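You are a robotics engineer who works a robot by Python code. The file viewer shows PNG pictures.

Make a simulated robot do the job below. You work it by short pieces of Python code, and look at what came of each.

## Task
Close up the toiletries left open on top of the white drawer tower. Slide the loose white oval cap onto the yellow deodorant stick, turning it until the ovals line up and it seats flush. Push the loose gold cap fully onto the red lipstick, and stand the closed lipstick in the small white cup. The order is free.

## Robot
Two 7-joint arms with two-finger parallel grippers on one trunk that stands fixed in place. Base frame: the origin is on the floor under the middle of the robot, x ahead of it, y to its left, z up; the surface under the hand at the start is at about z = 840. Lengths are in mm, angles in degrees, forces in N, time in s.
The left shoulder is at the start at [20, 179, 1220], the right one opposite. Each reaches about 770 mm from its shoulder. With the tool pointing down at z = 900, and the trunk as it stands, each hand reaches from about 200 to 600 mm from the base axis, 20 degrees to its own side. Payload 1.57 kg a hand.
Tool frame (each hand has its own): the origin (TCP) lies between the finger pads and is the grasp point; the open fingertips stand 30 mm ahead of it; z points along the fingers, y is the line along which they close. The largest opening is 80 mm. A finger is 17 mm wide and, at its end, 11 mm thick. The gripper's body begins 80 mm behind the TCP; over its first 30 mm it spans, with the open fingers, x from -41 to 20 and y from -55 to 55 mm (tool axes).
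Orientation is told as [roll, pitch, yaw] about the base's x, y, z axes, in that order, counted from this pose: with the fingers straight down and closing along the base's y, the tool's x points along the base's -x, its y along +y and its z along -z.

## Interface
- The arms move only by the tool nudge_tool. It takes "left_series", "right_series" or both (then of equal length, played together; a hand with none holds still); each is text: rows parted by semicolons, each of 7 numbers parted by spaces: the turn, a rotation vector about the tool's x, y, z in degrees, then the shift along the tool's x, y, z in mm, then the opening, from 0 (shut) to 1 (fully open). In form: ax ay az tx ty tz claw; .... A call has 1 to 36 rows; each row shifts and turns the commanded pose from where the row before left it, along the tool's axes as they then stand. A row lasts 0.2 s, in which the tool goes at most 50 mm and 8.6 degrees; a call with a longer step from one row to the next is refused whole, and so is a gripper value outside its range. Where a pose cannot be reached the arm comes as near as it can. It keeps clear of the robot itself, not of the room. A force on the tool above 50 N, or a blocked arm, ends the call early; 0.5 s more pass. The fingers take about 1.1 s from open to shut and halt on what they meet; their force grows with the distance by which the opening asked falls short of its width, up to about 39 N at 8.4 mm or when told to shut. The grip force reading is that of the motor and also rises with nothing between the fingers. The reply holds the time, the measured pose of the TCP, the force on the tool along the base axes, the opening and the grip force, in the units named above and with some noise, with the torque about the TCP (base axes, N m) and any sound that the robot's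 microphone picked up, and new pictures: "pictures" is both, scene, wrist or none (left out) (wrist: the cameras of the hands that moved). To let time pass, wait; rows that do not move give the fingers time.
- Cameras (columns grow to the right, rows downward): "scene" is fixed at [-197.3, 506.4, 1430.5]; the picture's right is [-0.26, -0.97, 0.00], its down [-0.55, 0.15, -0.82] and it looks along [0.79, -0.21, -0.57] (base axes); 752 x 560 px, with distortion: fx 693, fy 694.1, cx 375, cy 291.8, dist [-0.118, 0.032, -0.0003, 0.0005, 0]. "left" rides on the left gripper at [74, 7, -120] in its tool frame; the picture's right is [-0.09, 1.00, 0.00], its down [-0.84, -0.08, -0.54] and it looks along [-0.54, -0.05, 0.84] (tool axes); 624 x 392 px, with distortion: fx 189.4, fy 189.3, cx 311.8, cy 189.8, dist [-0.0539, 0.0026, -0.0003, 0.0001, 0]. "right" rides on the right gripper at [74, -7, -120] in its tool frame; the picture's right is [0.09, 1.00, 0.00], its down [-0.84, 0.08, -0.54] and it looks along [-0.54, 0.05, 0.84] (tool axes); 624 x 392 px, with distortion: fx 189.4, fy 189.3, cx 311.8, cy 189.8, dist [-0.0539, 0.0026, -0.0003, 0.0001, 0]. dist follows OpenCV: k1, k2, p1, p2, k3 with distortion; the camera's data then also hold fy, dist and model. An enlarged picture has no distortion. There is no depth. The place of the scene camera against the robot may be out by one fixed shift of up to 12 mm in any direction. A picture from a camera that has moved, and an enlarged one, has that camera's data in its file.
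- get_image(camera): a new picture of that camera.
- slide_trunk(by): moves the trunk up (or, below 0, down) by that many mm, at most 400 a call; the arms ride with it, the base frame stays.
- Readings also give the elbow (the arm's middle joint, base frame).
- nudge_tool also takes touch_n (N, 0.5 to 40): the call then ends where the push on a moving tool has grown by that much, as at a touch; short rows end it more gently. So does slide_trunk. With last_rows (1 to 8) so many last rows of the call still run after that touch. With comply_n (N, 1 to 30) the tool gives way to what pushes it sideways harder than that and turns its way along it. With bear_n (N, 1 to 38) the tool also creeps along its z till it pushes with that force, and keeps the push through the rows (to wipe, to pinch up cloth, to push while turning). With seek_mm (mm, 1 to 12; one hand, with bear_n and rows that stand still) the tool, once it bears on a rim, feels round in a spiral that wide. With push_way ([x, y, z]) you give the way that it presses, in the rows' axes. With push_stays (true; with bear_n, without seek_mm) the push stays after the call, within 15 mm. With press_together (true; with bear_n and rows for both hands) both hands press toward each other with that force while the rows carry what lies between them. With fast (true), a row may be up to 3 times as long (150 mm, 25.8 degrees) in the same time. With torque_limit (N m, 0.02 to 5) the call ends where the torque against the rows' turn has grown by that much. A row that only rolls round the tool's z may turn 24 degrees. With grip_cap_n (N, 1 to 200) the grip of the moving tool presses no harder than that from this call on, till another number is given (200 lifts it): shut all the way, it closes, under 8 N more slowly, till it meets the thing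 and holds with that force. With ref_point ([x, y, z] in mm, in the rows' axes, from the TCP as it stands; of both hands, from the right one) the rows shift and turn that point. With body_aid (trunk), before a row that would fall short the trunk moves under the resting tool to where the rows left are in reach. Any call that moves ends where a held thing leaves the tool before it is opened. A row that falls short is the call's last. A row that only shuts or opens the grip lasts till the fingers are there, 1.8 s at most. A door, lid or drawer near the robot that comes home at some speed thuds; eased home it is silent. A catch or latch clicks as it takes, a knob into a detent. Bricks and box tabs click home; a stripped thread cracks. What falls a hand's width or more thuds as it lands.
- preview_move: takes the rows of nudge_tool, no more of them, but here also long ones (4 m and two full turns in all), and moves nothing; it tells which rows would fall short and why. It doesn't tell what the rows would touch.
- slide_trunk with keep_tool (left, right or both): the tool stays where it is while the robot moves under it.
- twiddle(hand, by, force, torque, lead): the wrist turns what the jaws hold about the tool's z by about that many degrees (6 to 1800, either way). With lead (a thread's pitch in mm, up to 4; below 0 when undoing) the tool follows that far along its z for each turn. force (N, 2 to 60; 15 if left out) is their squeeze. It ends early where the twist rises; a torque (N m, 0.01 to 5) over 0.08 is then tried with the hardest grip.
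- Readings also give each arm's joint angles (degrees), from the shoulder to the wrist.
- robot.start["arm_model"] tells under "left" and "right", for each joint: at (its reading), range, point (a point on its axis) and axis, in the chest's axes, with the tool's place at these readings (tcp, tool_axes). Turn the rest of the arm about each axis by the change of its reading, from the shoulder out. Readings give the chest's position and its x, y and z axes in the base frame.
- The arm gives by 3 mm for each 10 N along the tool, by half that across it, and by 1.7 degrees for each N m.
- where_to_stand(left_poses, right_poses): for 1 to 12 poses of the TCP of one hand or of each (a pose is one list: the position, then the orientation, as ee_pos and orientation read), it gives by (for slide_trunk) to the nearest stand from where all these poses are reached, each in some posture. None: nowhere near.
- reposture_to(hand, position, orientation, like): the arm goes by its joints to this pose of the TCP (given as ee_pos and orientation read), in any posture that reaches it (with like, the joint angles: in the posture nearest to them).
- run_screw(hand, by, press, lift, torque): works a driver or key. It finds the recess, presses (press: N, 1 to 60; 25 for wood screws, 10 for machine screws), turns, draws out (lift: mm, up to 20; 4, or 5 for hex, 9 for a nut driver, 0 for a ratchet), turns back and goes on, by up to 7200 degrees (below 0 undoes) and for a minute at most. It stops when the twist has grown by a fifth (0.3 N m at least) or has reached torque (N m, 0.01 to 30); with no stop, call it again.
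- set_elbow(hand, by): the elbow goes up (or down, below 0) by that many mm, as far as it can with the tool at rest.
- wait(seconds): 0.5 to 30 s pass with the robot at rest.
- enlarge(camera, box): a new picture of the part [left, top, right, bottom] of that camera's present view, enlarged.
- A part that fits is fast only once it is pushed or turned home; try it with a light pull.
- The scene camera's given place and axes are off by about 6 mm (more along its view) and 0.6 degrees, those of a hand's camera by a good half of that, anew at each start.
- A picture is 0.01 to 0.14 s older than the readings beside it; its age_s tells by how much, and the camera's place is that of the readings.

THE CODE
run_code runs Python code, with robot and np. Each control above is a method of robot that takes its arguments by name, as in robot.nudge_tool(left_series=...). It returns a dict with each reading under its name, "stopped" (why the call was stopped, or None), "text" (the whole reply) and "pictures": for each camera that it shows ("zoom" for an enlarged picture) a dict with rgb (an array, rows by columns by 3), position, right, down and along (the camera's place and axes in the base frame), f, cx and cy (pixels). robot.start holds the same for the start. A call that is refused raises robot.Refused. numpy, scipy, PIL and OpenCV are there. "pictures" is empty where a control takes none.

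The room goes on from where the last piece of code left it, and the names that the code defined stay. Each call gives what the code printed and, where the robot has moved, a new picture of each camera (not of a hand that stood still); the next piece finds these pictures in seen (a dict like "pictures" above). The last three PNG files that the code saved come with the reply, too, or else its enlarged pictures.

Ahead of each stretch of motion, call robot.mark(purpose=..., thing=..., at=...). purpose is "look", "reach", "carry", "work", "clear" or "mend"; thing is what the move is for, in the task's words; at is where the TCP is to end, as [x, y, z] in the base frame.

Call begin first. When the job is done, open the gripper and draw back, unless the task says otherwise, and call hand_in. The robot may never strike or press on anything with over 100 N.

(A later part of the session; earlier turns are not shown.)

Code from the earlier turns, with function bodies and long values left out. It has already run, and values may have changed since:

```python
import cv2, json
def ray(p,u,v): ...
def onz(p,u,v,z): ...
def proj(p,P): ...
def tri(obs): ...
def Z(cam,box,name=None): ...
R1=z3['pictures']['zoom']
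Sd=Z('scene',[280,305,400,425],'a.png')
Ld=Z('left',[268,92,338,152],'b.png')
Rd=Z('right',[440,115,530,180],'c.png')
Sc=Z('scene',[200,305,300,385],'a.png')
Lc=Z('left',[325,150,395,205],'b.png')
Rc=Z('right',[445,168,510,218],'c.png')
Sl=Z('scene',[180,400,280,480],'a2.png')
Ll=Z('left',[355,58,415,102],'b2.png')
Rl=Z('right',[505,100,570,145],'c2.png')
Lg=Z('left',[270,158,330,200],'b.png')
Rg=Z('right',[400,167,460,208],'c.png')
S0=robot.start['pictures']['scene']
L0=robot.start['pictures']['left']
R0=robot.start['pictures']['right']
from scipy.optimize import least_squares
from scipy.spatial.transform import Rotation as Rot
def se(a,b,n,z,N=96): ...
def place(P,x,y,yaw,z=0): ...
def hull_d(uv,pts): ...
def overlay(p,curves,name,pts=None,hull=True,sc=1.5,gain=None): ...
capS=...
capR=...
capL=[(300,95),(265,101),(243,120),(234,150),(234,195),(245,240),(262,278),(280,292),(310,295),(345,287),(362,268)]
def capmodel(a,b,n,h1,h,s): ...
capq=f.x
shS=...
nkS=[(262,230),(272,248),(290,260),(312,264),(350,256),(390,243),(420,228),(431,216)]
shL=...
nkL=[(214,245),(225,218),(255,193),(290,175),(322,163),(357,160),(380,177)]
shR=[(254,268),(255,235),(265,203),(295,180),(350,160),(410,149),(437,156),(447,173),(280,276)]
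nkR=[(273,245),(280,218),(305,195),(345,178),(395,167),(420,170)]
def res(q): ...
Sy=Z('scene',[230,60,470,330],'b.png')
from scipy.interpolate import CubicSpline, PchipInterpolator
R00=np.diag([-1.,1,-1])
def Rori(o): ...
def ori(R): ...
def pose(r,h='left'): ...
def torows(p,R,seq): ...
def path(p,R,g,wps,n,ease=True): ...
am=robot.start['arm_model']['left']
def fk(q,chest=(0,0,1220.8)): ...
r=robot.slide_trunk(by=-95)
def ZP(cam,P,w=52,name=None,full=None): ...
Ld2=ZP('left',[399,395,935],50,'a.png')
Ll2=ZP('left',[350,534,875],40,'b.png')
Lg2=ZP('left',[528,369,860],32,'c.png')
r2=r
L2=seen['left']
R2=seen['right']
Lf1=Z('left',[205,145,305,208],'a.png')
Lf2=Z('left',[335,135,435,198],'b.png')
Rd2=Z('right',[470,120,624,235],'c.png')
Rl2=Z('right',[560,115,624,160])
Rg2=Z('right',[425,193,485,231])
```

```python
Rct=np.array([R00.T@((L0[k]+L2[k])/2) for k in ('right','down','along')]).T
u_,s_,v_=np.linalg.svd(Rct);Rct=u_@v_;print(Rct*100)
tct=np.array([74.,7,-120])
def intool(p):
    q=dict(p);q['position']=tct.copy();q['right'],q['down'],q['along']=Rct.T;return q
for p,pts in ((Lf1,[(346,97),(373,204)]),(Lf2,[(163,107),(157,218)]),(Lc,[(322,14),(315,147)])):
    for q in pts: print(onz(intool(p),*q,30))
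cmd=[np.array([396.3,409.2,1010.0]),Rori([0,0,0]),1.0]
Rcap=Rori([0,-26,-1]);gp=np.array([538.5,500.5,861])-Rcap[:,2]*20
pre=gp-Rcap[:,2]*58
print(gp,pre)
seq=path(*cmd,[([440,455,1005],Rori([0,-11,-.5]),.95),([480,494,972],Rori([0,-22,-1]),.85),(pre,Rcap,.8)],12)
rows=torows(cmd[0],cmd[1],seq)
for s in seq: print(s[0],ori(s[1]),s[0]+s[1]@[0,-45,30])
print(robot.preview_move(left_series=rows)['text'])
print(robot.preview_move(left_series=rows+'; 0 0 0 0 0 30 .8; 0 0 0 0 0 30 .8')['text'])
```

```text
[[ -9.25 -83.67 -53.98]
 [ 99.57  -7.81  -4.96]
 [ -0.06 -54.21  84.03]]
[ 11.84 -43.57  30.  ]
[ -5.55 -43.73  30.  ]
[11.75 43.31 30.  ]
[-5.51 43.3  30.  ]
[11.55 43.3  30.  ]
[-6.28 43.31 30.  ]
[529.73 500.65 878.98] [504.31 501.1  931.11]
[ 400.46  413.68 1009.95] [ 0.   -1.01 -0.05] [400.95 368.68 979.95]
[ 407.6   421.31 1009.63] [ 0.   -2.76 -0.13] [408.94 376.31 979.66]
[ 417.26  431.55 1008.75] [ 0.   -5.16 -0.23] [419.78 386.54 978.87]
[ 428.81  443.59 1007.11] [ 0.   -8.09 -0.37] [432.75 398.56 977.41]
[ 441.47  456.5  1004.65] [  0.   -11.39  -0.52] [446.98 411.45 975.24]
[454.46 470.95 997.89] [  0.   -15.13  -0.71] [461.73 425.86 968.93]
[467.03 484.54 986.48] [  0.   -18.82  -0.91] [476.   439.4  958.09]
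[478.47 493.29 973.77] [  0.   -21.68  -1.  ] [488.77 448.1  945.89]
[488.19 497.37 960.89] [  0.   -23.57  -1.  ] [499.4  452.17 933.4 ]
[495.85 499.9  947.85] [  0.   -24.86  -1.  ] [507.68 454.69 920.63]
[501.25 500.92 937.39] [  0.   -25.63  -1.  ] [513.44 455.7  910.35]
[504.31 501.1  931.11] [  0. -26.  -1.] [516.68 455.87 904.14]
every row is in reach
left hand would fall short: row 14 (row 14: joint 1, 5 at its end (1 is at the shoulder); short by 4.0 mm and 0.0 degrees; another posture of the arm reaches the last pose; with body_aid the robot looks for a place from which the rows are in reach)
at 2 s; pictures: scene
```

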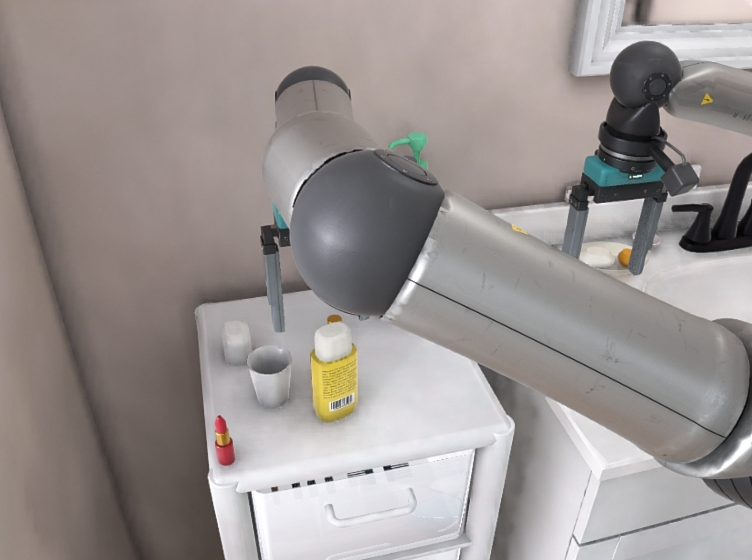

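```python
lo,hi=np.array(am['range']).T
def ik(p,R,cz,q0,wt=0.02):
    def f(q):
        P,T=fk(q,(0,0,cz))
        m=np.minimum(q-lo,hi-q)
        return np.r_[P[-1]-p,5*Rot.from_matrix(T@R.T).as_rotvec(degrees=True),wt*np.maximum(0,30-m)**2/30]
    s=least_squares(f,q0,max_nfev=60);q=s.x
    return q,np.linalg.norm(s.fun[:6]),np.minimum(q-lo,hi-q).min()
q0=np.array(r2['left_joint angles'])
for cz in (1125,1085,1045):
    print('cz',cz)
    for nm,c,o,d in [('cap',[538.5,500.5,861],[0,-26,-1],20),('cap',[538.5,500.5,861],[0,-32,-1],20),('deo',[399,395,953],[0,-26,-73],20),('deo hi',[399,395,995],[0,-26,-73],20),('gold',[528,369,873],[0,0,0],24),('gold',[528,369,873],[0,-10,30],24),('gold',[528,369,873],[0,-20,35],24),('lip',[350,534,945],[0,0,0],24),('lip',[350,534,945],[0,-10,30],24)]:
        R=Rori(o);q,e,m=ik(np.array(c)-R[:,2]*d,R,cz,q0);print(nm,o,np.round(q),round(e,1),round(m,1))
print('tips',tri([(Sy,218,409),(R1,517,302)]),onz(Sy,218,409,1075),onz(Sy,405,387,1075))
for u,v in ((320,253),(350,220)):
    o,d=ray(Rd2,u,v);print(o+d*(360-o[1])/d[1])
```

```text
cz 1125
cap [0, -26, -1] [-69. 129.  22.  50. 152. -40. -30.] 0.0 -3.3
cap [0, -32, -1] [-66. 125.  21.  58. 151. -31. -31.] 0.0 0.4
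deo [0, -26, -73] [-36. 110.  24.  78. 134. -75. -82.] 0.0 29.6
deo hi [0, -26, -73] [-33. 111.  27.  77. 134. -81. -79.] 0.0 30.0
gold [0, 0, 0] [-73. 148.  28.  42. 141. -71.  -7.] 0.0 -7.0
gold [0, -10, 30] [-64. 142.  29.  65. 124. -55.  39.] 0.0 2.2
gold [0, -20, 35] [-59. 138.  28.  80. 103. -48.  63.] 0.0 6.6
lip [0, 0, 0] [-26. 117.   2.  72. 122. -75. -16.] 0.0 30.0
lip [0, -10, 30] [ -8. 117. -14.  86. 116. -62.  21.] 0.0 30.0
cz 1085
cap [0, -26, -1] [-62. 129.  21.  52. 148. -44. -27.] 0.0 3.5
cap [0, -32, -1] [-58. 125.  19.  60. 146. -35. -27.] 0.0 8.0
deo [0, -26, -73] [-33. 110.  27.  77. 134. -81. -79.] 0.0 30.0
deo hi [0, -26, -73] [-30. 113.  28.  73. 135. -87. -78.] 0.0 28.3
gold [0, 0, 0] [-69. 147.  32.  42. 137. -76.  -6.] 0.0 -3.3
gold [0, -10, 30] [-60. 140.  33.  65. 121. -62.  39.] 0.0 5.8
gold [0, -20, 35] [-56. 136.  32.  80. 103. -55.  61.] 0.0 10.4
lip [0, 0, 0] [-23. 117.   6.  69. 120. -83. -16.] 0.0 30.0
lip [0, -10, 30] [ -4. 117. -10.  84. 115. -70.  20.] 0.0 30.0
cz 1045
cap [0, -26, -1] [-57. 129.  21.  52. 145. -49. -25.] 0.0 8.9
cap [0, -32, -1] [-52. 125.  18.  61. 143. -40. -24.] 0.0 14.2
deo [0, -26, -73] [-30. 113.  28.  74. 135. -86. -78.] 0.0 28.5
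deo hi [0, -26, -73] [-27. 117.  28.  69. 139. -91. -79.] 0.0 23.7
gold [0, 0, 0] [-67. 147.  37.  40. 133. -82.  -5.] 0.0 -0.9
gold [0, -10, 30] [-58. 139.  38.  64. 119. -69.  39.] 0.0 8.2
gold [0, -20, 35] [-53. 134.  37.  79. 103. -62.  59.] 0.0 12.7
lip [0, 0, 0] [-22. 120.   8.  65. 122. -88. -18.] 0.0 26.9
lip [0, -10, 30] [ -3. 117.  -4.  80. 114. -78.  20.] 0.0 30.0
tips (array([ 436.72,  448.39, 1033.35]), [array([-4.3, -2.4, -6.6]), array([4.3, 2.4, 6.6])]) [ 383.7   455.75 1075.  ] [ 380.62  364.82 1075.  ]
[404.4  360.   980.13]
[390.69 360.   979.1 ]
at 2 s; pictures: none, as the robot has not moved
```

```python
def PP(c,o,d,g=.8):
    R=Rori(o);return (np.array(c,float)-R[:,2]*d,R,g)
for th,og in ((28,[0,-8,30]),(30,[0,-10,30]),(32,[0,-12,30]),(30,[0,0,20]),(30,[0,-6,20])):
    sq=[(np.array([440,455,1005.]),Rori([0,-11,-.5]),.9),PP([538.5,500.5,861],[0,-th,-1],78),PP([538.5,500.5,861],[0,-th,-1],16),PP([530,495,995],[0,-th,-10],20),PP([399,395,995],[0,-th,-73],20),PP([399,395,945],[0,-th,-73],20),PP([399,395,1000],[0,-th,-73],20),PP([528,369,960],og,24),PP([528,369,870],og,24),PP([528,369,930],og,24),PP([440,480,970],og,24),PP([350,534,960],og,24),PP([350,534,895],og,24),PP([400,500,980],og,24),PP([441,467,980],og,24),PP([441,467,900],og,24)]
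    print(th,og,robot.preview_move(left_series=torows(cmd[0],cmd[1],sq))['text'])
```

```text
28 [0, -8, 30] left hand would fall short: row 3 (row 3: joint 1, 5 at its end (1 is at the shoulder); short by 5.0 mm and 0.0 degrees; another posture of the arm reaches the last pose; with body_aid the robot looks for a place from which the rows are in reach)
30 [0, -10, 30] every row is in reach
32 [0, -12, 30] every row is in reach
30 [0, 0, 20] left hand would fall short: row 9, 10 (row 9: joint 1, 2 at its end (1 is at the shoulder); short by 67.0 mm and 0.0 degrees; another posture of the arm reaches the last pose; with body_aid the robot looks for a place from which the rows are in reach)
30 [0, -6, 20] every row is in reach
at 2 s; pictures: scene
```

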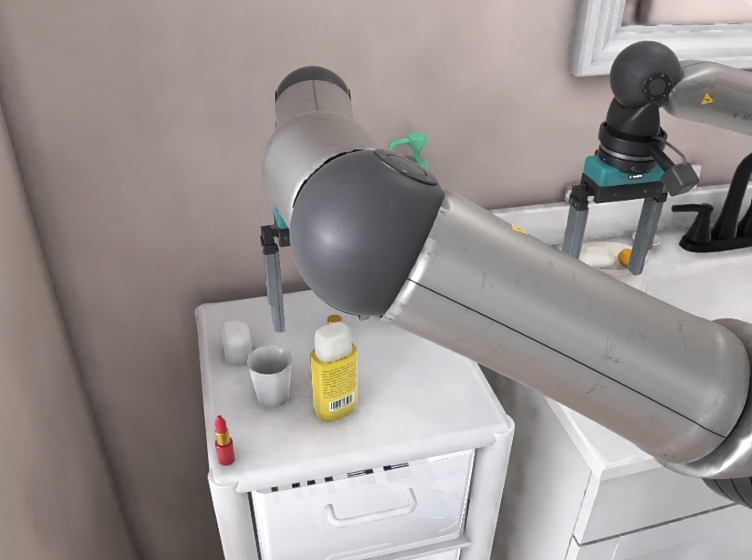

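```python
log=[]
def show(r):
    print(r['stopped'],'| t',r['clock'],'pos',r['left_ee_pos'],'cmd',cmd[0],'ori',r['left_orientation'],'F',r['left_ft_force'],'T',r['left_torque'],'open',r['left_opening'],r['left_gripper_force'],'q',r['left_joint angles'],'chest',r['chest position'])
def run(seq,**k):
    global r
    r=robot.nudge_tool(left_series=torows(cmd[0],cmd[1],seq),**k)
    cmd[:]=[np.array(seq[-1][0],float),seq[-1][1],seq[-1][2]]
    log.append((list(cmd),r));show(r);return r
Rcap=Rori([0,-32,-1]);gp=np.array([538.5,500.5,861])-Rcap[:,2]*20
pre=gp-Rcap[:,2]*55
seq=path(*cmd,[([438,455,1005],Rori([0,-13,-.5]),.95),([475,494,968],Rori([0,-27,-1]),.85),(pre,Rcap,.75)],13)
robot.mark(purpose='reach',thing='white oval cap',at=list(gp))
run(seq)
L3=robot.get_image(camera='left')['pictures']['left'];c3=list(cmd)
Lc3=ZP('left',[538.5,500.5,861],52,'a.png',L3);Lg3=ZP('left',[528,369,860],45,'b.png',L3);Lu3=ZP('left',[441,467,885],90,'c.png',L3)
print(L3['position'],cmd[0]+cmd[1]@tct)
```

```text
None | t 4.7 pos [498.3, 501.7, 923.7] cmd [498.76 501.19 924.6 ] ori [-0.1, -32.0, -1.0] F [-0.1, -0.4, 0.2] T [0.0, 0.03, 0.04] open 60.9 0.0 q [-55.2, 111.6, 33.2, 70.5, 117.1, -40.8, -12.3] chest [0.0, 0.4, 1124.6]
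[372.6 512.1 986.7] [372.56 510.4  987.16]
at 5 s; pictures: scene, left, a.png, b.png, c.png
```

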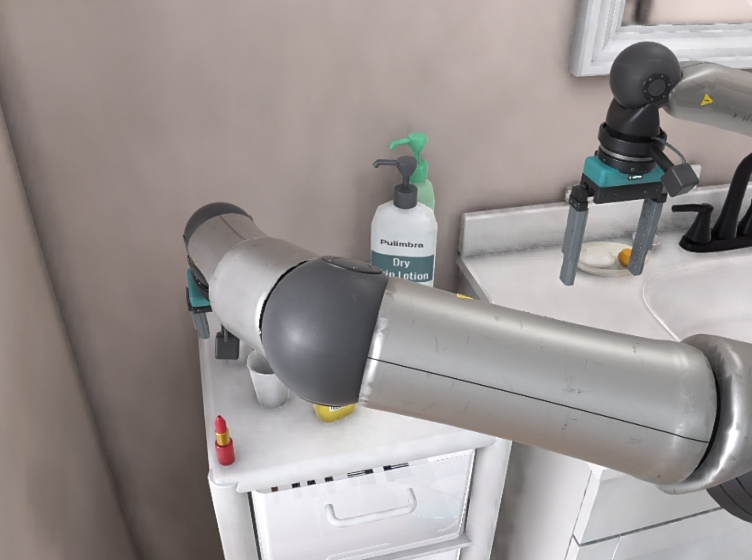

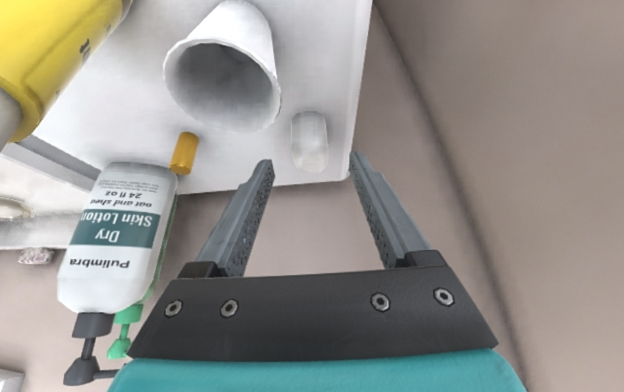

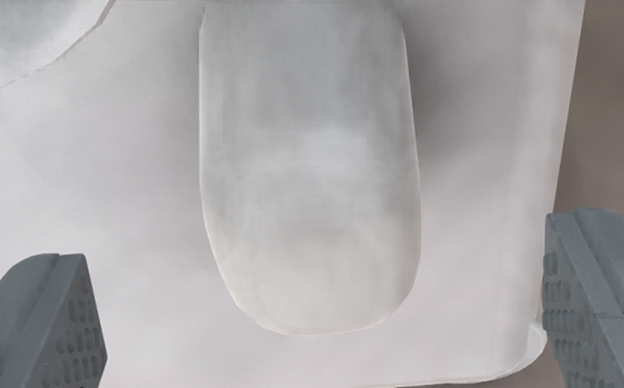

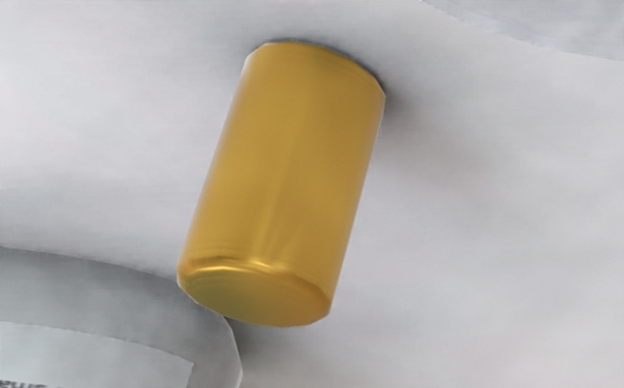

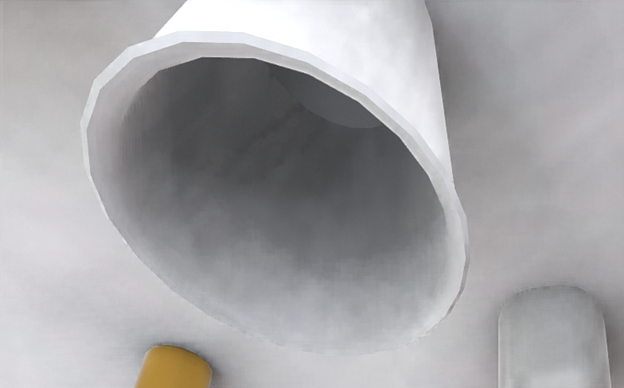

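```python
Lc3=Z('left',[245,102,375,184])
P=place(capmodel(*capq[3:9]),538.5,500.5,-1,840)
overlay(Lc3,[],'a.png',sc=2,gain=(90,230));overlay(Lc3,[P],'b.png',sc=1)
Lu3=Z('left',[140,0,320,140],'c.png')
for q in [(83,255),(107,357),(547,215),(543,322)]: print(onz(intool(ZP('left',[538.5,500.5,861],52,None,L3)),*q,30))
```

```text
[ 11.66 -33.52  30.  ]
[ -5.24 -33.37  30.  ]
[11.58 33.26 30.  ]
[-5.41 32.93 30.  ]
at 5 s; pictures: a.png, b.png, c.png
```

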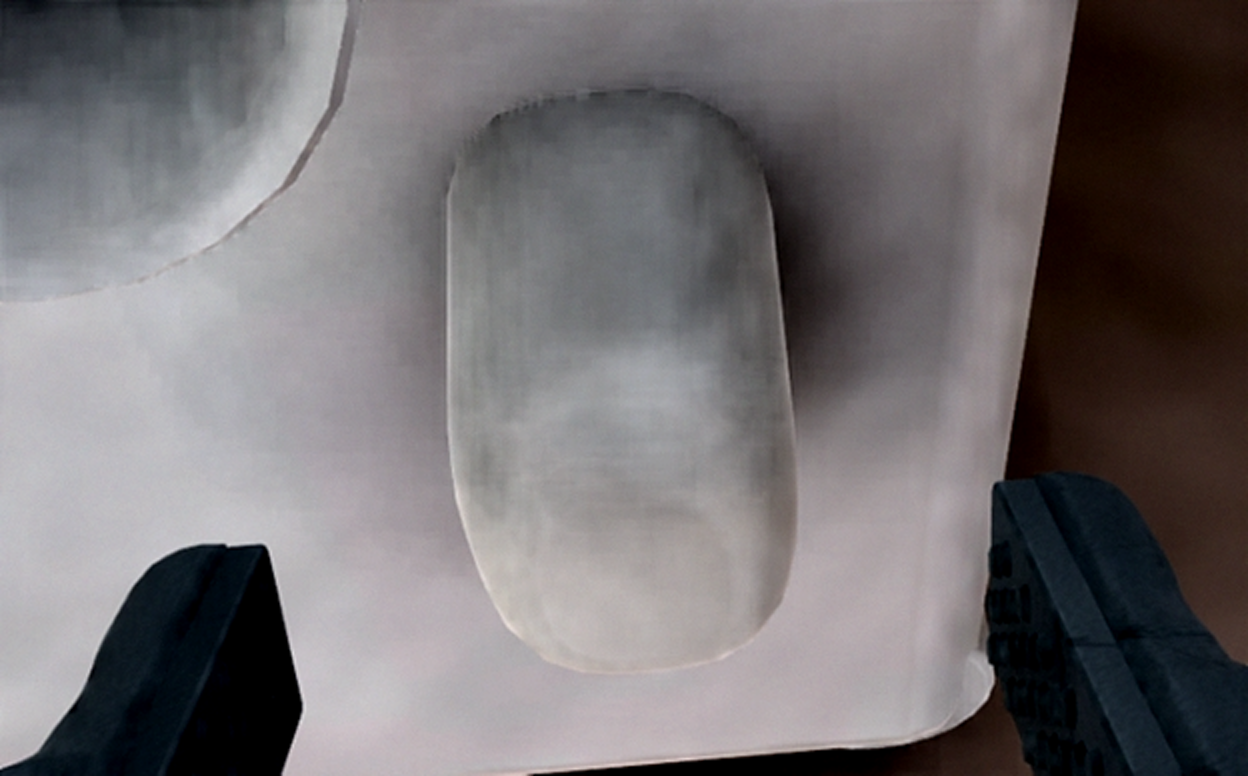

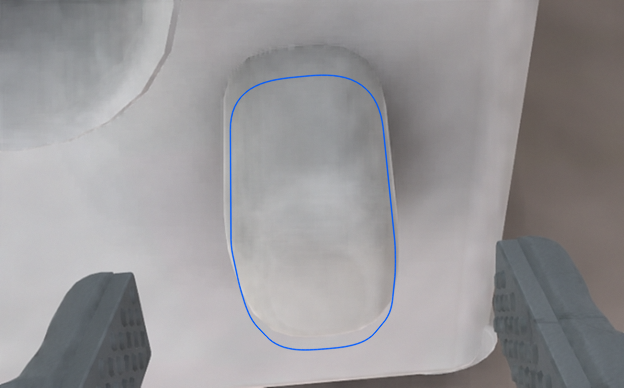

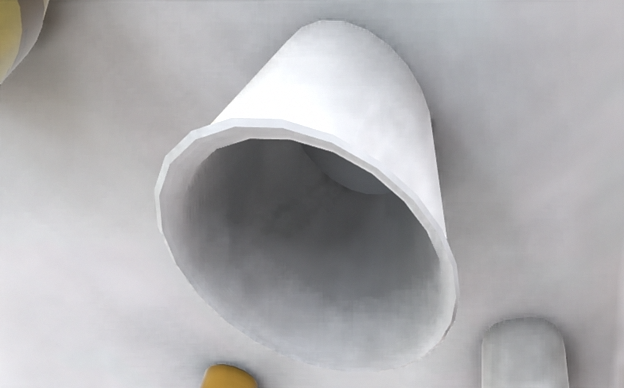

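```python
def seg(p,seed,thr=22,step=14,excl=None):
    lab=cv2.cvtColor(cv2.GaussianBlur(p['rgb'],(3,3),0),cv2.COLOR_RGB2LAB).astype(float)
    ch=np.hypot(lab[...,1]-128,lab[...,2]-128)
    m=cv2.morphologyEx((ch>thr).astype(np.uint8),cv2.MORPH_CLOSE,np.ones((7,7),np.uint8))
    n,l=cv2.connectedComponents(m);m=(l==l[int(seed[1]),int(seed[0])]).astype(np.uint8)
    c=max(cv2.findContours(m,cv2.RETR_EXTERNAL,cv2.CHAIN_APPROX_NONE)[0],key=len)[:,0][::step].astype(float)
    H,W=m.shape;c=c[(c[:,0]>2)&(c[:,1]>2)&(c[:,0]<W-3)&(c[:,1]<H-3)]
    return c
def circ(r,z,N=40): return se(r,r,2,z,N)
views={'S':('S',None,None),'L0':('L',np.array([396.2,409.3,1105.0]),Rori([0,0,0])),'L2':('L',np.array([396.3,409.2,1010.2]),Rori([0,0,0])),'L3':('L',np.array([498.6,501.8,924.3]),c3[1]),
 'R0':('R',np.array([321.0,67.5,1233.8]),None),'R2':('R',np.array([320.3,67.3,1139.5]),None),'T':('L',np.zeros(3),np.eye(3))}
par={}
def addp(k,v,s): par[k]=(np.atleast_1d(np.array(v,float)),np.broadcast_to(np.array(s,float),np.atleast_1d(v).shape).copy())
addp('mL',np.zeros(6),[.25]*3+[2]*3);addp('mR',np.zeros(6),[.25]*3+[2]*3);addp('mS',np.zeros(6),[.4]*3+[6]*3)
for v in ('L0','L2','L3','R0','R2'): addp('v'+v,np.zeros(6),[.04]*3+[.5]*3)
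addp('z0',840,3);addp('gold',[528,369,10,40],[20,20,3,5]);addp('lip',[350,534,10,30,7.4,47,6.1,61,1.9,68],[20,20]+[3]*8)
addp('cup',[441,467,27.5,58,19],[20,20,3,5,3]);addp('cap',[535,500,-1,26,18,3,31,42,.6],[20,20,20,3,3,.5,3,3,.1])
addp('deo',[399,395,-73,26.6,18.8,2.9,92,21.5,14.1],[20,20,20,3,3,.5,5,3,3]);addp('fin',[8.5,2.5,30],[1,2,.7])
def cam(p,v,X):
    k,pos,R=views[v];q=dict(p);m=X['m'+k];dR=Rot.from_rotvec(m[:3],degrees=True).as_matrix()
    e=X.get('v'+v,np.zeros(6));eR=Rot.from_rotvec(e[:3],degrees=True).as_matrix()
    if k=='L':
        A=eR@R@dR@Rct;q['position']=pos+e[3:]+eR@R@(tct+m[3:])
    else:
        A=eR@dR@np.array([p['right'],p['down'],p['along']]).T;q['position']=(p['position'] if pos is None else pos)+m[3:]+e[3:]
    q['right'],q['down'],q['along']=A.T;return q
def goldm(g): return np.vstack([circ(g[2],0),circ(g[2],g[3]-1),circ(g[2]-1,g[3])])
def lipm(l): return [np.vstack([circ(l[2]-.8,0),circ(l[2],.8),circ(l[2],l[3]-1),circ(l[2]-1,l[3])]),np.vstack([circ(l[4],l[3]),circ(l[4],l[5]-.6),circ(l[4]-.6,l[5])]),np.vstack([circ(l[6],l[5]),circ(l[6],l[7]),circ(l[8],l[9])])]
def parts(n,X):
    z=X['z0'][0]
    if n=='gold': g=X['gold'];return [goldm(g)+[g[0],g[1],z]]
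    if n=='lip': l=X['lip'];return [P+[l[0],l[1],z] for P in lipm(l)]
    if n=='cup': c=X['cup'];return [np.vstack([circ(c[2],c[3]),circ(c[4],0)])+[c[0],c[1],z]]
    if n=='rim': c=X['cup'];return [circ(c[2],c[3])+[c[0],c[1],z]]
    if n=='cap': c=X['cap'];return [place(capmodel(*c[3:9]),*c[:3],z)]
    d=X['deo']
    if n=='sh': return [place(se(d[3],d[4],d[5],d[6]),*d[:3],z)]
    if n=='nk': return [place(se(d[7],d[8],d[5],d[6]+1),*d[:3],z)]
    return extra[n](X)
extra={}
obs=[]
for p,v in ((Lg,'L0'),(Rg,'R0'),(Lg2,'L2'),(Rg2,'R2'),(Lg3,'L3')): obs.append((p,v,'gold',seg(p,proj(p,[528,369,862])[0])))
for p,v in ((Sl,'S'),(Ll,'L0'),(Rl,'R0'),(Ll2,'L2'),(Rl2,'R2')):
    sd={'S':(350,380),'L0':(335,215),'R0':(220,205),'L2':(360,200)}.get(v)
    if sd is None:
        a=p['rgb'].astype(int);yy,xx=np.nonzero((a[...,0]-a[...,1]>70));sd=(xx[len(xx)//2],yy[len(xx)//2])
    obs.append((p,v,'lip',seg(p,sd,18)))
capL3=np.array([(448,200),(447,300),(448,420),(456,495),(478,570),(505,625),(545,660),(590,672),(650,673),(720,659),(755,637),(782,600),(795,540),(797,470),(785,330),(773,215),(762,165),(735,122),(690,95),(640,89),(580,93),(530,102),(492,120),(462,153)])/2-.25
obs+=[(Sc,'S','cap',capS),(Rc,'R0','cap',capR),(Lc,'L0','cap',capL),(Lc3,'L3','cap',capL3)]
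obs+=[(Sd,'S','sh',shS),(Sd,'S','nk',nkS),(Ld,'L0','sh',shL),(Ld,'L0','nk',nkL),(Rd,'R0','sh',shR),(Rd,'R0','nk',nkR)]
obs+=[(Ld2,'L2','sh',[(177,226),(168,195),(173,165),(195,136),(250,103),(310,76),(355,63),(400,65),(430,82),(452,120),(467,160),(472,190),(464,212),(448,229)]),(Ld2,'L2','nk',[(205,168),(235,142),(275,119),(325,99),(380,95),(408,112)])]
obs+=[(Sc,'S','rim',[(352,400),(364,355),(400,320),(460,292),(530,280),(600,291),(655,325),(676,380),(665,412),(625,455),(570,481),(500,491),(430,480),(380,452)]),
(Lu3,'L3','rim',[(155,193),(164,157),(192,130),(235,119),(283,121),(330,135),(372,160),(410,192),(447,240),(459,290),(453,320),(425,355),(380,371),(290,358),(240,330),(195,290),(161,232)]),
(Lu3,'L3','cup',[(304,27),(330,20),(365,28),(400,55),(422,90)]),(Lf2,'L2','rim',[(12,207),(20,160),(50,120),(95,92),(140,83),(185,88),(20,250),(60,290),(130,307)]),(Lf2,'L2','cup',[(20,85),(45,45),(95,28),(135,37)])]
Lf3=ZP('left',[538.5,500.5,861],52,None,L3)
pobs=[(Sl,'S',lambda X:[*X['lip'][:2],X['z0'][0]+X['lip'][9]],(306,116)),(Ll,'L0',lambda X:[*X['lip'][:2],X['z0'][0]+X['lip'][9]],(367,216)),(Rl,'R0',lambda X:[*X['lip'][:2],X['z0'][0]+X['lip'][9]],(484,244)),(Ll2,'L2',lambda X:[*X['lip'][:2],X['z0'][0]+X['lip'][9]],(421,203)),(Sd,'S',lambda X:[*X['gold'][:2],X['z0'][0]+X['gold'][3]],(351,61))]
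def fpt(sx,sy,op): return lambda X:[sx*X['fin'][0],sy*(op/2+X['fin'][1]),X['fin'][2]]
pobs+=[(Lf1,'T',fpt(1,-1,80),(346,97)),(Lf1,'T',fpt(-1,-1,80),(373,204)),(Lf2,'T',fpt(1,1,80),(163,107)),(Lf2,'T',fpt(-1,1,80),(157,218)),(Lf3,'T',fpt(1,-1,60.4),(83,255)),(Lf3,'T',fpt(-1,-1,60.4),(107,357)),(Lf3,'T',fpt(1,1,60.4),(547,215)),(Lf3,'T',fpt(-1,1,60.4),(543,322))]
X={}
def solve(verbose=True):
    ks=list(par);x0=np.concatenate([par[k][0] for k in ks]);sg=np.concatenate([par[k][1] for k in ks]);ix=np.cumsum([0]+[len(par[k][0]) for k in ks])
    un=lambda x:{k:x[ix[i]:ix[i+1]] for i,k in enumerate(ks)}
    class Tr(dict):
        def __getitem__(s,k): s.u.add(k);return dict.__getitem__(s,k)
        def get(s,k,d=None): s.u.add(k);return dict.get(s,k,d)
    fs=[]
    for p,v,n,pts in obs:
        fs.append(lambda Y,p=p,v=v,n=n,pts=pts:np.min([hull_d(proj(cam(p,v,Y),P),pts) for P in parts(n,Y)],0)/(1.5*np.sqrt(max(1,len(pts)/14))))
    for p,v,fn,uv in pobs: fs.append(lambda Y,p=p,v=v,fn=fn,uv=uv:(proj(cam(p,v,Y),fn(Y))[0]-uv)/1.5)
    xi=np.concatenate([X.get(k,par[k][0]) for k in ks]);use=[];ln=[]
    for g in fs:
        t=Tr(un(xi));t.u=set();ln.append(len(g(t)));use.append(t.u)
    off=np.cumsum([0]+ln)
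    def F(x):
        Y=un(x);return np.concatenate([g(Y) for g in fs]+[(x-x0)/sg])
    def J(x):
        f0=F(x);M=np.zeros((len(f0),len(x)));M[off[-1]:]=np.diag(1/sg)
        for i,k in enumerate(ks):
            for j in range(ix[i],ix[i+1]):
                y=x.copy();y[j]+=1e-3;Y=un(y)
                for a,g in enumerate(fs):
                    if k in use[a]: M[off[a]:off[a+1],j]=(g(Y)-f0[off[a]:off[a+1]])/1e-3
        return M
    s=least_squares(F,xi,J,loss='soft_l1',f_scale=1.5,max_nfev=20,x_scale='jac')
    X.update(un(s.x));sd=un(np.sqrt(np.diag(np.linalg.inv(s.jac.T@s.jac))))
    if verbose:
        for k in ks: print(k,X[k],'+-',sd[k][:6])
        print([(o[1],o[2],round(float(np.sqrt(np.mean(s.fun[off[a]:off[a+1]]**2))*1.5*np.sqrt(max(1,ln[a]/14))),1)) for a,o in enumerate(obs)])
        print(s.fun[off[len(obs)]:off[-1]]*1.5)
import time;t=time.time();solve();print(time.time()-t)
```

```text
mL [ 0.02  0.04 -0.11 -7.42 -0.32  7.31] +- [0.08 0.09 0.09 0.65 0.29 1.1 ]
mR [ 0.05 -0.21  0.13 -1.72 -1.93  1.52] +- [0.11 0.09 0.12 1.14 1.22 1.28]
mS [-0.61  0.11  0.26  2.55  2.12  2.87] +- [0.1  0.1  0.11 1.98 1.59 2.12]
vL0 [-0.01  0.01  0.01 -0.06  0.04 -0.42] +- [0.04 0.04 0.03 0.37 0.35 0.47]
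vL2 [ 0.01  0.   -0.02 -0.4   0.18  0.26] +- [0.04 0.04 0.04 0.37 0.32 0.39]
vL3 [-0.01 -0.01  0.02  0.45 -0.12 -0.32] +- [0.04 0.04 0.04 0.53 0.4  0.49]
vR0 [-0.01  0.02 -0.   -0.18 -0.2  -0.18] +- [0.04 0.04 0.04 0.43 0.42 0.44]
vR2 [ 0.01 -0.02  0.    0.11  0.1   0.29] +- [0.04 0.04 0.04 0.42 0.41 0.45]
z0 [840.39] +- [1.16]
gold [528.07 369.34   9.36  41.98] +- [0.87 0.46 0.05 0.22]
lip [353.31 531.1    9.46  29.47   7.19  46.39   5.74  59.25   1.92  67.7 ] +- [0.83 0.47 0.07 0.43 0.09 0.45]
cup [442.83 465.71  27.43  59.57  19.3 ] +- [0.81 0.36 0.11 0.35 0.22]
cap [537.78 499.83  -0.79  25.99  18.03   2.98  30.6   42.31   0.61] +- [0.95 0.43 0.54 0.22 0.12 0.1 ]
deo [402.73 395.57 -71.29  26.37  18.69   2.95  90.27  20.94  14.34] +- [0.76 0.35 0.48 0.14 0.17 0.08]
fin [ 8.07  1.01 28.51] +- [0.11 0.36 1.28]
[('L0', 'gold', 1.7), ('R0', 'gold', 0.7), ('L2', 'gold', 1.6), ('R2', 'gold', 0.6), ('L3', 'gold', 1.2), ('S', 'lip', 1.6), ('L0', 'lip', 2.5), ('R0', 'lip', 1.2), ('L2', 'lip', 2.7), ('R2', 'lip', 1.7), ('S', 'cap', 0.7), ('R0', 'cap', 0.8), ('L0', 'cap', 0.6), ('L3', 'cap', 0.6), ('S', 'sh', 2.0), ('S', 'nk', 1.1), ('L0', 'sh', 1.0), ('L0', 'nk', 2.7), ('R0', 'sh', 1.2), ('R0', 'nk', 1.6), ('L2', 'sh', 1.0), ('L2', 'nk', 1.0), ('S', 'rim', 0.9), ('L3', 'rim', 1.1), ('L3', 'cup', 1.2), ('L2', 'rim', 2.5), ('L2', 'cup', 1.0)]
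[-0.43  0.59  0.16 -0.91 -0.15  0.87  0.2  -0.84  0.75  1.2  -1.02  0.26
 -0.57 -1.27  0.76  0.66  0.63  0.01  1.23 -0.98  0.29  0.65 -1.81 -0.34
  0.26  0.47]
2.76135516166687
at 5 s; pictures: 064_zoom.png
```

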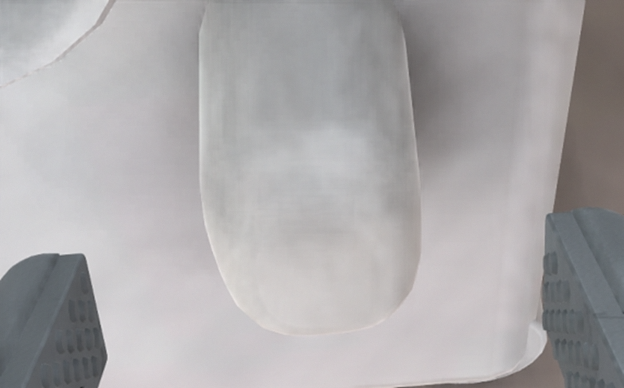

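```python
_cam=cam
def cam(p,v,X):
    q=_cam(p,v,X);s=1+X['f'+views[v][0]][0]/100;q['f']=p['f']*s
    if 'fy' in p:q['fy']=p['fy']*s
    return q
for k in 'LRS': addp('f'+k,0,1.0)
addp('mL',np.zeros(6),[.25]*3+[5,3,6]);addp('mR',np.zeros(6),[.25]*3+[5,3,6])
solve()
overlay(cam(Ll2,'L2',X),parts('lip',X),'a.png',obs[8][3]);overlay(cam(Sl,'S',X),parts('lip',X),'b.png',obs[5][3],sc=1.2);overlay(cam(Lg2,'L2',X),parts('gold',X),'c.png',obs[2][3])
```

```text
mL [ 0.04  0.04 -0.08 -6.73 -0.17  7.66] +- [0.08 0.09 0.09 0.57 0.29 1.17]
mR [ 0.07 -0.23  0.12 -3.05 -2.11  2.04] +- [0.12 0.09 0.13 1.26 1.36 1.5 ]
mS [-0.62  0.14  0.24  0.87  2.67  3.84] +- [0.11 0.11 0.12 3.74 1.62 3.39]
vL0 [-0.01  0.01  0.01 -0.    0.04 -0.29] +- [0.04 0.04 0.03 0.37 0.36 0.46]
vL2 [ 0.01  0.01 -0.02 -0.35  0.17  0.36] +- [0.04 0.04 0.04 0.37 0.33 0.39]
vL3 [-0.01 -0.01  0.02  0.37 -0.18 -0.09] +- [0.04 0.04 0.04 0.51 0.43 0.46]
vR0 [-0.    0.02  0.   -0.23 -0.21 -0.14] +- [0.04 0.04 0.04 0.44 0.43 0.43]
vR2 [ 0.   -0.02  0.    0.2   0.15  0.16] +- [0.04 0.04 0.04 0.44 0.42 0.43]
z0 [839.84] +- [1.05]
gold [527.6  369.24   9.37  42.01] +- [0.86 0.49 0.05 0.24]
lip [352.72 531.23   9.45  29.6    7.19  46.49   5.77  59.36   1.92  67.89] +- [0.81 0.48 0.07 0.44 0.09 0.45]
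cup [442.34 465.76  27.45  59.65  19.32] +- [0.81 0.36 0.12 0.36 0.24]
cap [537.4  499.83  -0.8   26.01  18.05   2.98  30.55  42.3    0.61] +- [0.95 0.45 0.53 0.23 0.13 0.1 ]
deo [402.1  395.6  -71.31  26.37  18.7    2.96  90.5   20.95  14.35] +- [0.74 0.36 0.48 0.15 0.17 0.08]
fin [ 8.15  1.39 30.33] +- [0.11 0.31 0.71]
fL [-0.02] +- [0.27]
fR [0.38] +- [0.39]
fS [0.15] +- [0.64]
[('L0', 'gold', 1.7), ('R0', 'gold', 0.7), ('L2', 'gold', 1.6), ('R2', 'gold', 0.6), ('L3', 'gold', 1.2), ('S', 'lip', 1.6), ('L0', 'lip', 2.5), ('R0', 'lip', 1.1), ('L2', 'lip', 2.7), ('R2', 'lip', 1.6), ('S', 'cap', 0.7), ('R0', 'cap', 0.7), ('L0', 'cap', 0.6), ('L3', 'cap', 0.5), ('S', 'sh', 2.1), ('S', 'nk', 1.1), ('L0', 'sh', 1.0), ('L0', 'nk', 2.7), ('R0', 'sh', 1.2), ('R0', 'nk', 1.5), ('L2', 'sh', 1.0), ('L2', 'nk', 1.0), ('S', 'rim', 0.9), ('L3', 'rim', 1.1), ('L3', 'cup', 1.2), ('L2', 'rim', 2.4), ('L2', 'cup', 1.1)]
[-0.4   0.36  0.23 -0.91 -0.3   1.09  0.24 -0.86  0.85  1.23 -0.67  0.46
 -0.18 -1.09  0.36  0.65  0.31  0.    0.81 -0.75 -0.05  0.85 -1.44 -0.38
  0.68  0.44]
at 5 s; pictures: a.png, b.png, c.png
```

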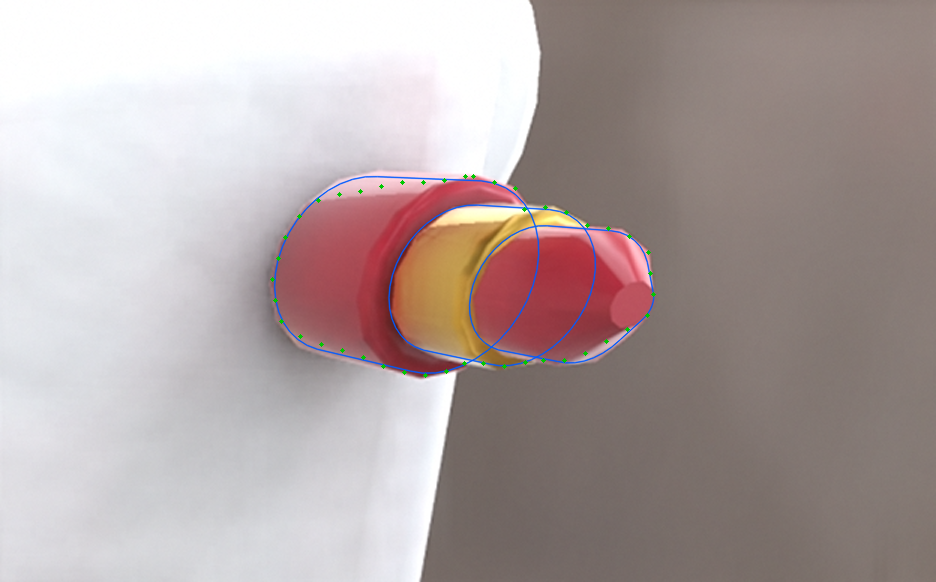

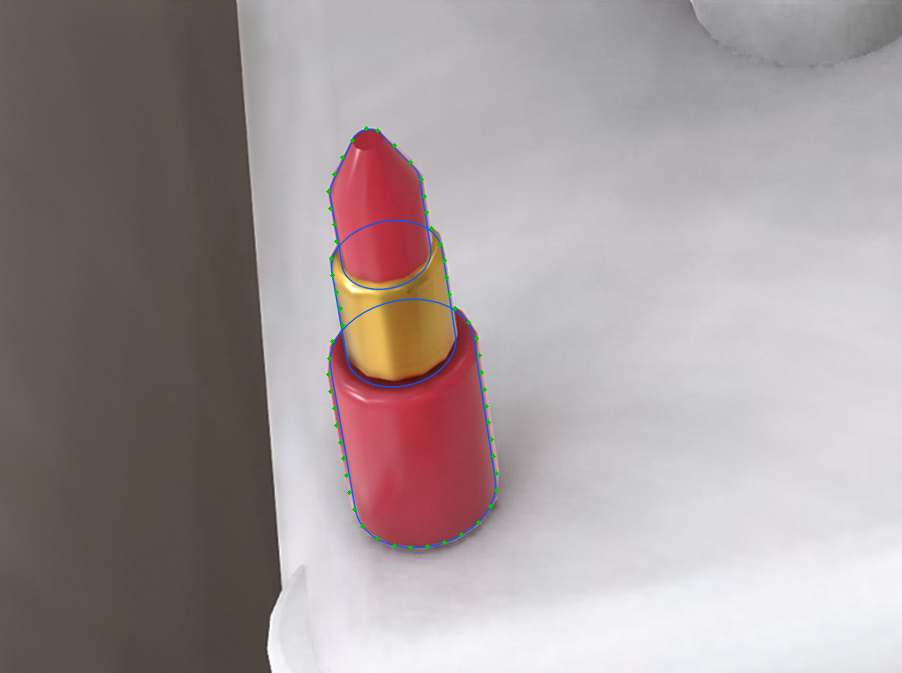

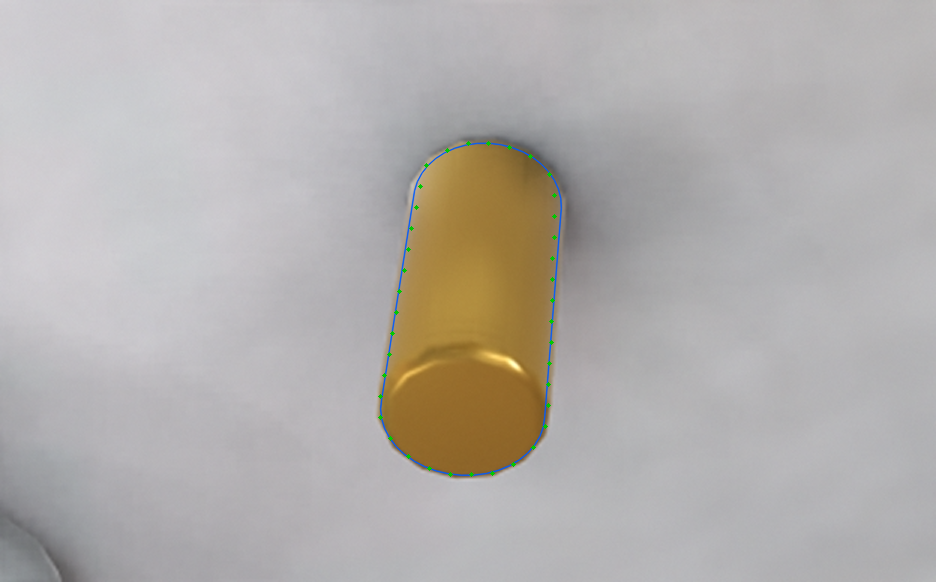

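```python
Rcap=Rori([0,-32,-.8]);gp=np.array([537.4,499.6,861.5])-Rcap[:,2]*20
robot.mark(purpose='reach',thing='white oval cap',at=list(gp))
seq=path(*cmd,[(gp,Rcap,.62)],6)
print(robot.preview_move(left_series=torows(cmd[0],cmd[1],seq))['text'])
run(seq)
L4=robot.get_image(camera='left')['pictures']['left'];print(L4['position'],cmd[0]+cmd[1]@tct)
Lc4=Z('left',[235,135,395,235],'a.png')
if r['stopped'] is None and np.linalg.norm(np.array(r['left_ee_pos'])-gp)<3 and np.linalg.norm(r['left_ft_force'])<2.5:
    run([(gp,Rcap,0)],grip_cap_n=28)
L5=robot.get_image(camera='left')['pictures']['left'];print(L5['position'])
Lc5=Z('left',[235,135,395,235],'b.png');c5=list(cmd)
Lg5=ZP('left',[524,369,860],55,'c.png',L5)
```

```text
every row is in reach
None | t 6.5 pos [526.6, 498.2, 876.4] cmd [526.8  499.75 878.46] ori [-0.2, -32.0, -0.9] F [-0.1, 0.6, -0.1] T [-0.01, 0.01, 0.01] open 49.1 0.0 q [-66.8, 123.0, 25.6, 59.1, 144.3, -31.6, -28.0] chest [0.0, 0.4, 1125.0]
[401.9 509.8 939.8] [400.57 508.51 941.01]
None | t 7.5 pos [526.7, 499.6, 877.6] cmd [526.8  499.75 878.46] ori [-0.2, -32.0, -0.9] F [-0.1, 0.2, 0.6] T [-0.02, -0.01, -0.02] open 35.1 25.6 q [-66.7, 122.9, 25.6, 59.0, 144.2, -31.7, -27.9] chest [0.0, 0.4, 1125.0]
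[400.3 509.6 939.7]
at 8 s; pictures: scene, left, a.png, b.png, c.png
```

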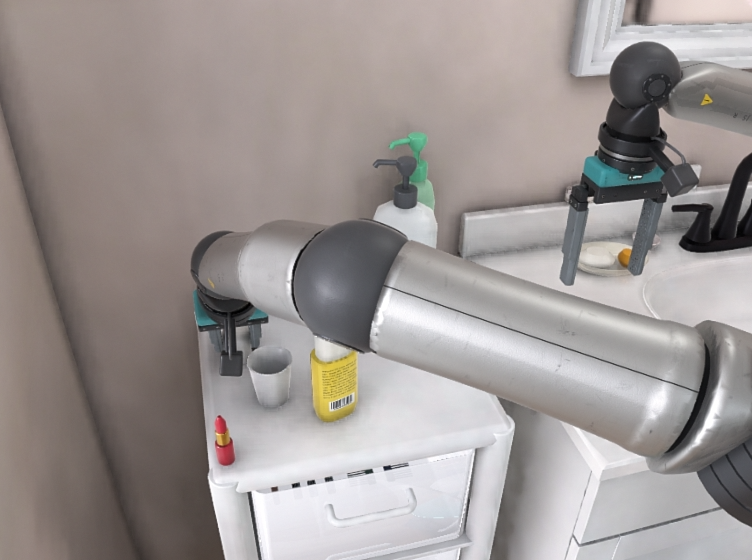

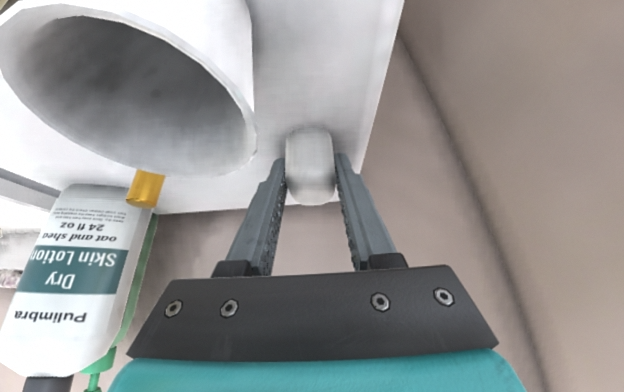

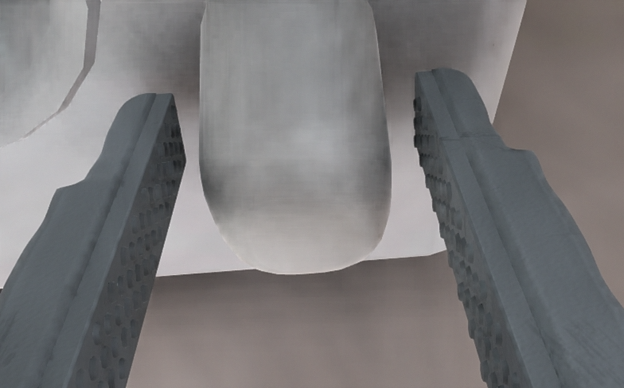

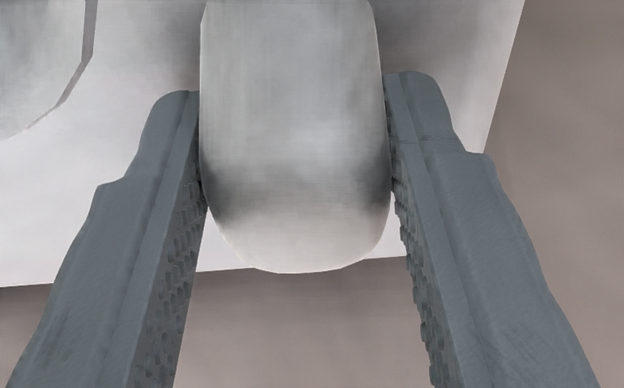

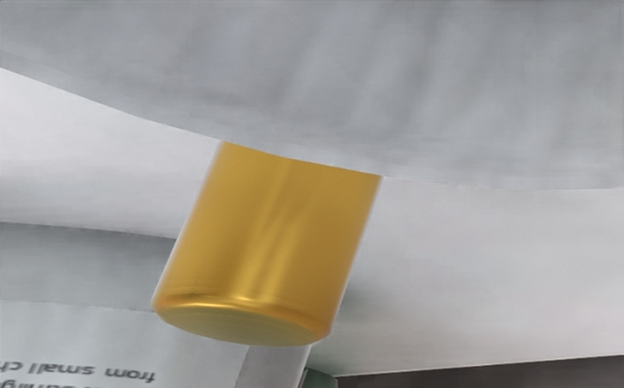

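```python
Lc5=Z('left',[235,120,395,220]);overlay(Lc5,[],'a.png',sc=2,gain=(60,230))
print('deo top',tri([(cam(Sd,'S',X),345,114),(cam(Rd,'R0',X),444,252),(cam(Ld2,'L2',X),313,262)]))
capb=Rcap.T@np.array([10.4,0,-37.2])
Rdeo=Rori([0,-32,-71.3])
def capat(P,R): return np.array(P,float)-R@capb
Ra=Rori([0,-32,-4]);Rb=Rori([0,-32,-34])
hov=capat([402.1,395.6,976],Rdeo)
seq=path(*cmd,[(capat([528,498,900],Ra),Ra,0),(capat([475,455,972],Rb),Rb,0),(hov,Rdeo,0)],20)
robot.mark(purpose='carry',thing='white oval cap',at=list(capat([402.1,395.6,931],Rdeo)))
print(robot.preview_move(left_series=torows(cmd[0],cmd[1],seq))['text'])
run(seq)
L6=robot.get_image(camera='left')['pictures']['left'];c6=list(cmd);print(L6['position'],cmd[0]+cmd[1]@tct)
Lc6=Z('left',[235,120,395,220],'b.png')
Ld6=Z('left',[215,30,395,143]);overlay(Ld6,[],'c.png',sc=2)
```

```text
deo top (array([401.29, 396.02, 962.46]), [array([-0.3,  0.4, -0.5]), array([0.4, 0.2, 0.4]), array([-0.1, -0.6,  0. ])])
every row is in reach
None | t 12.0 pos [398.6, 405.6, 1012.2] cmd [ 398.63  405.4  1013.2 ] ori [0.0, -31.9, -71.5] F [-0.5, -0.6, 0.7] T [0.0, -0.01, -0.04] open 35.1 25.1 q [-36.4, 107.3, 31.5, 73.8, 136.5, -82.2, -80.9] chest [0.1, 0.4, 1125.0]
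[ 365.4  528.  1073.6] [ 364.75  527.32 1075.75]
at 12 s; pictures: scene, left, a.png, b.png, c.png
```

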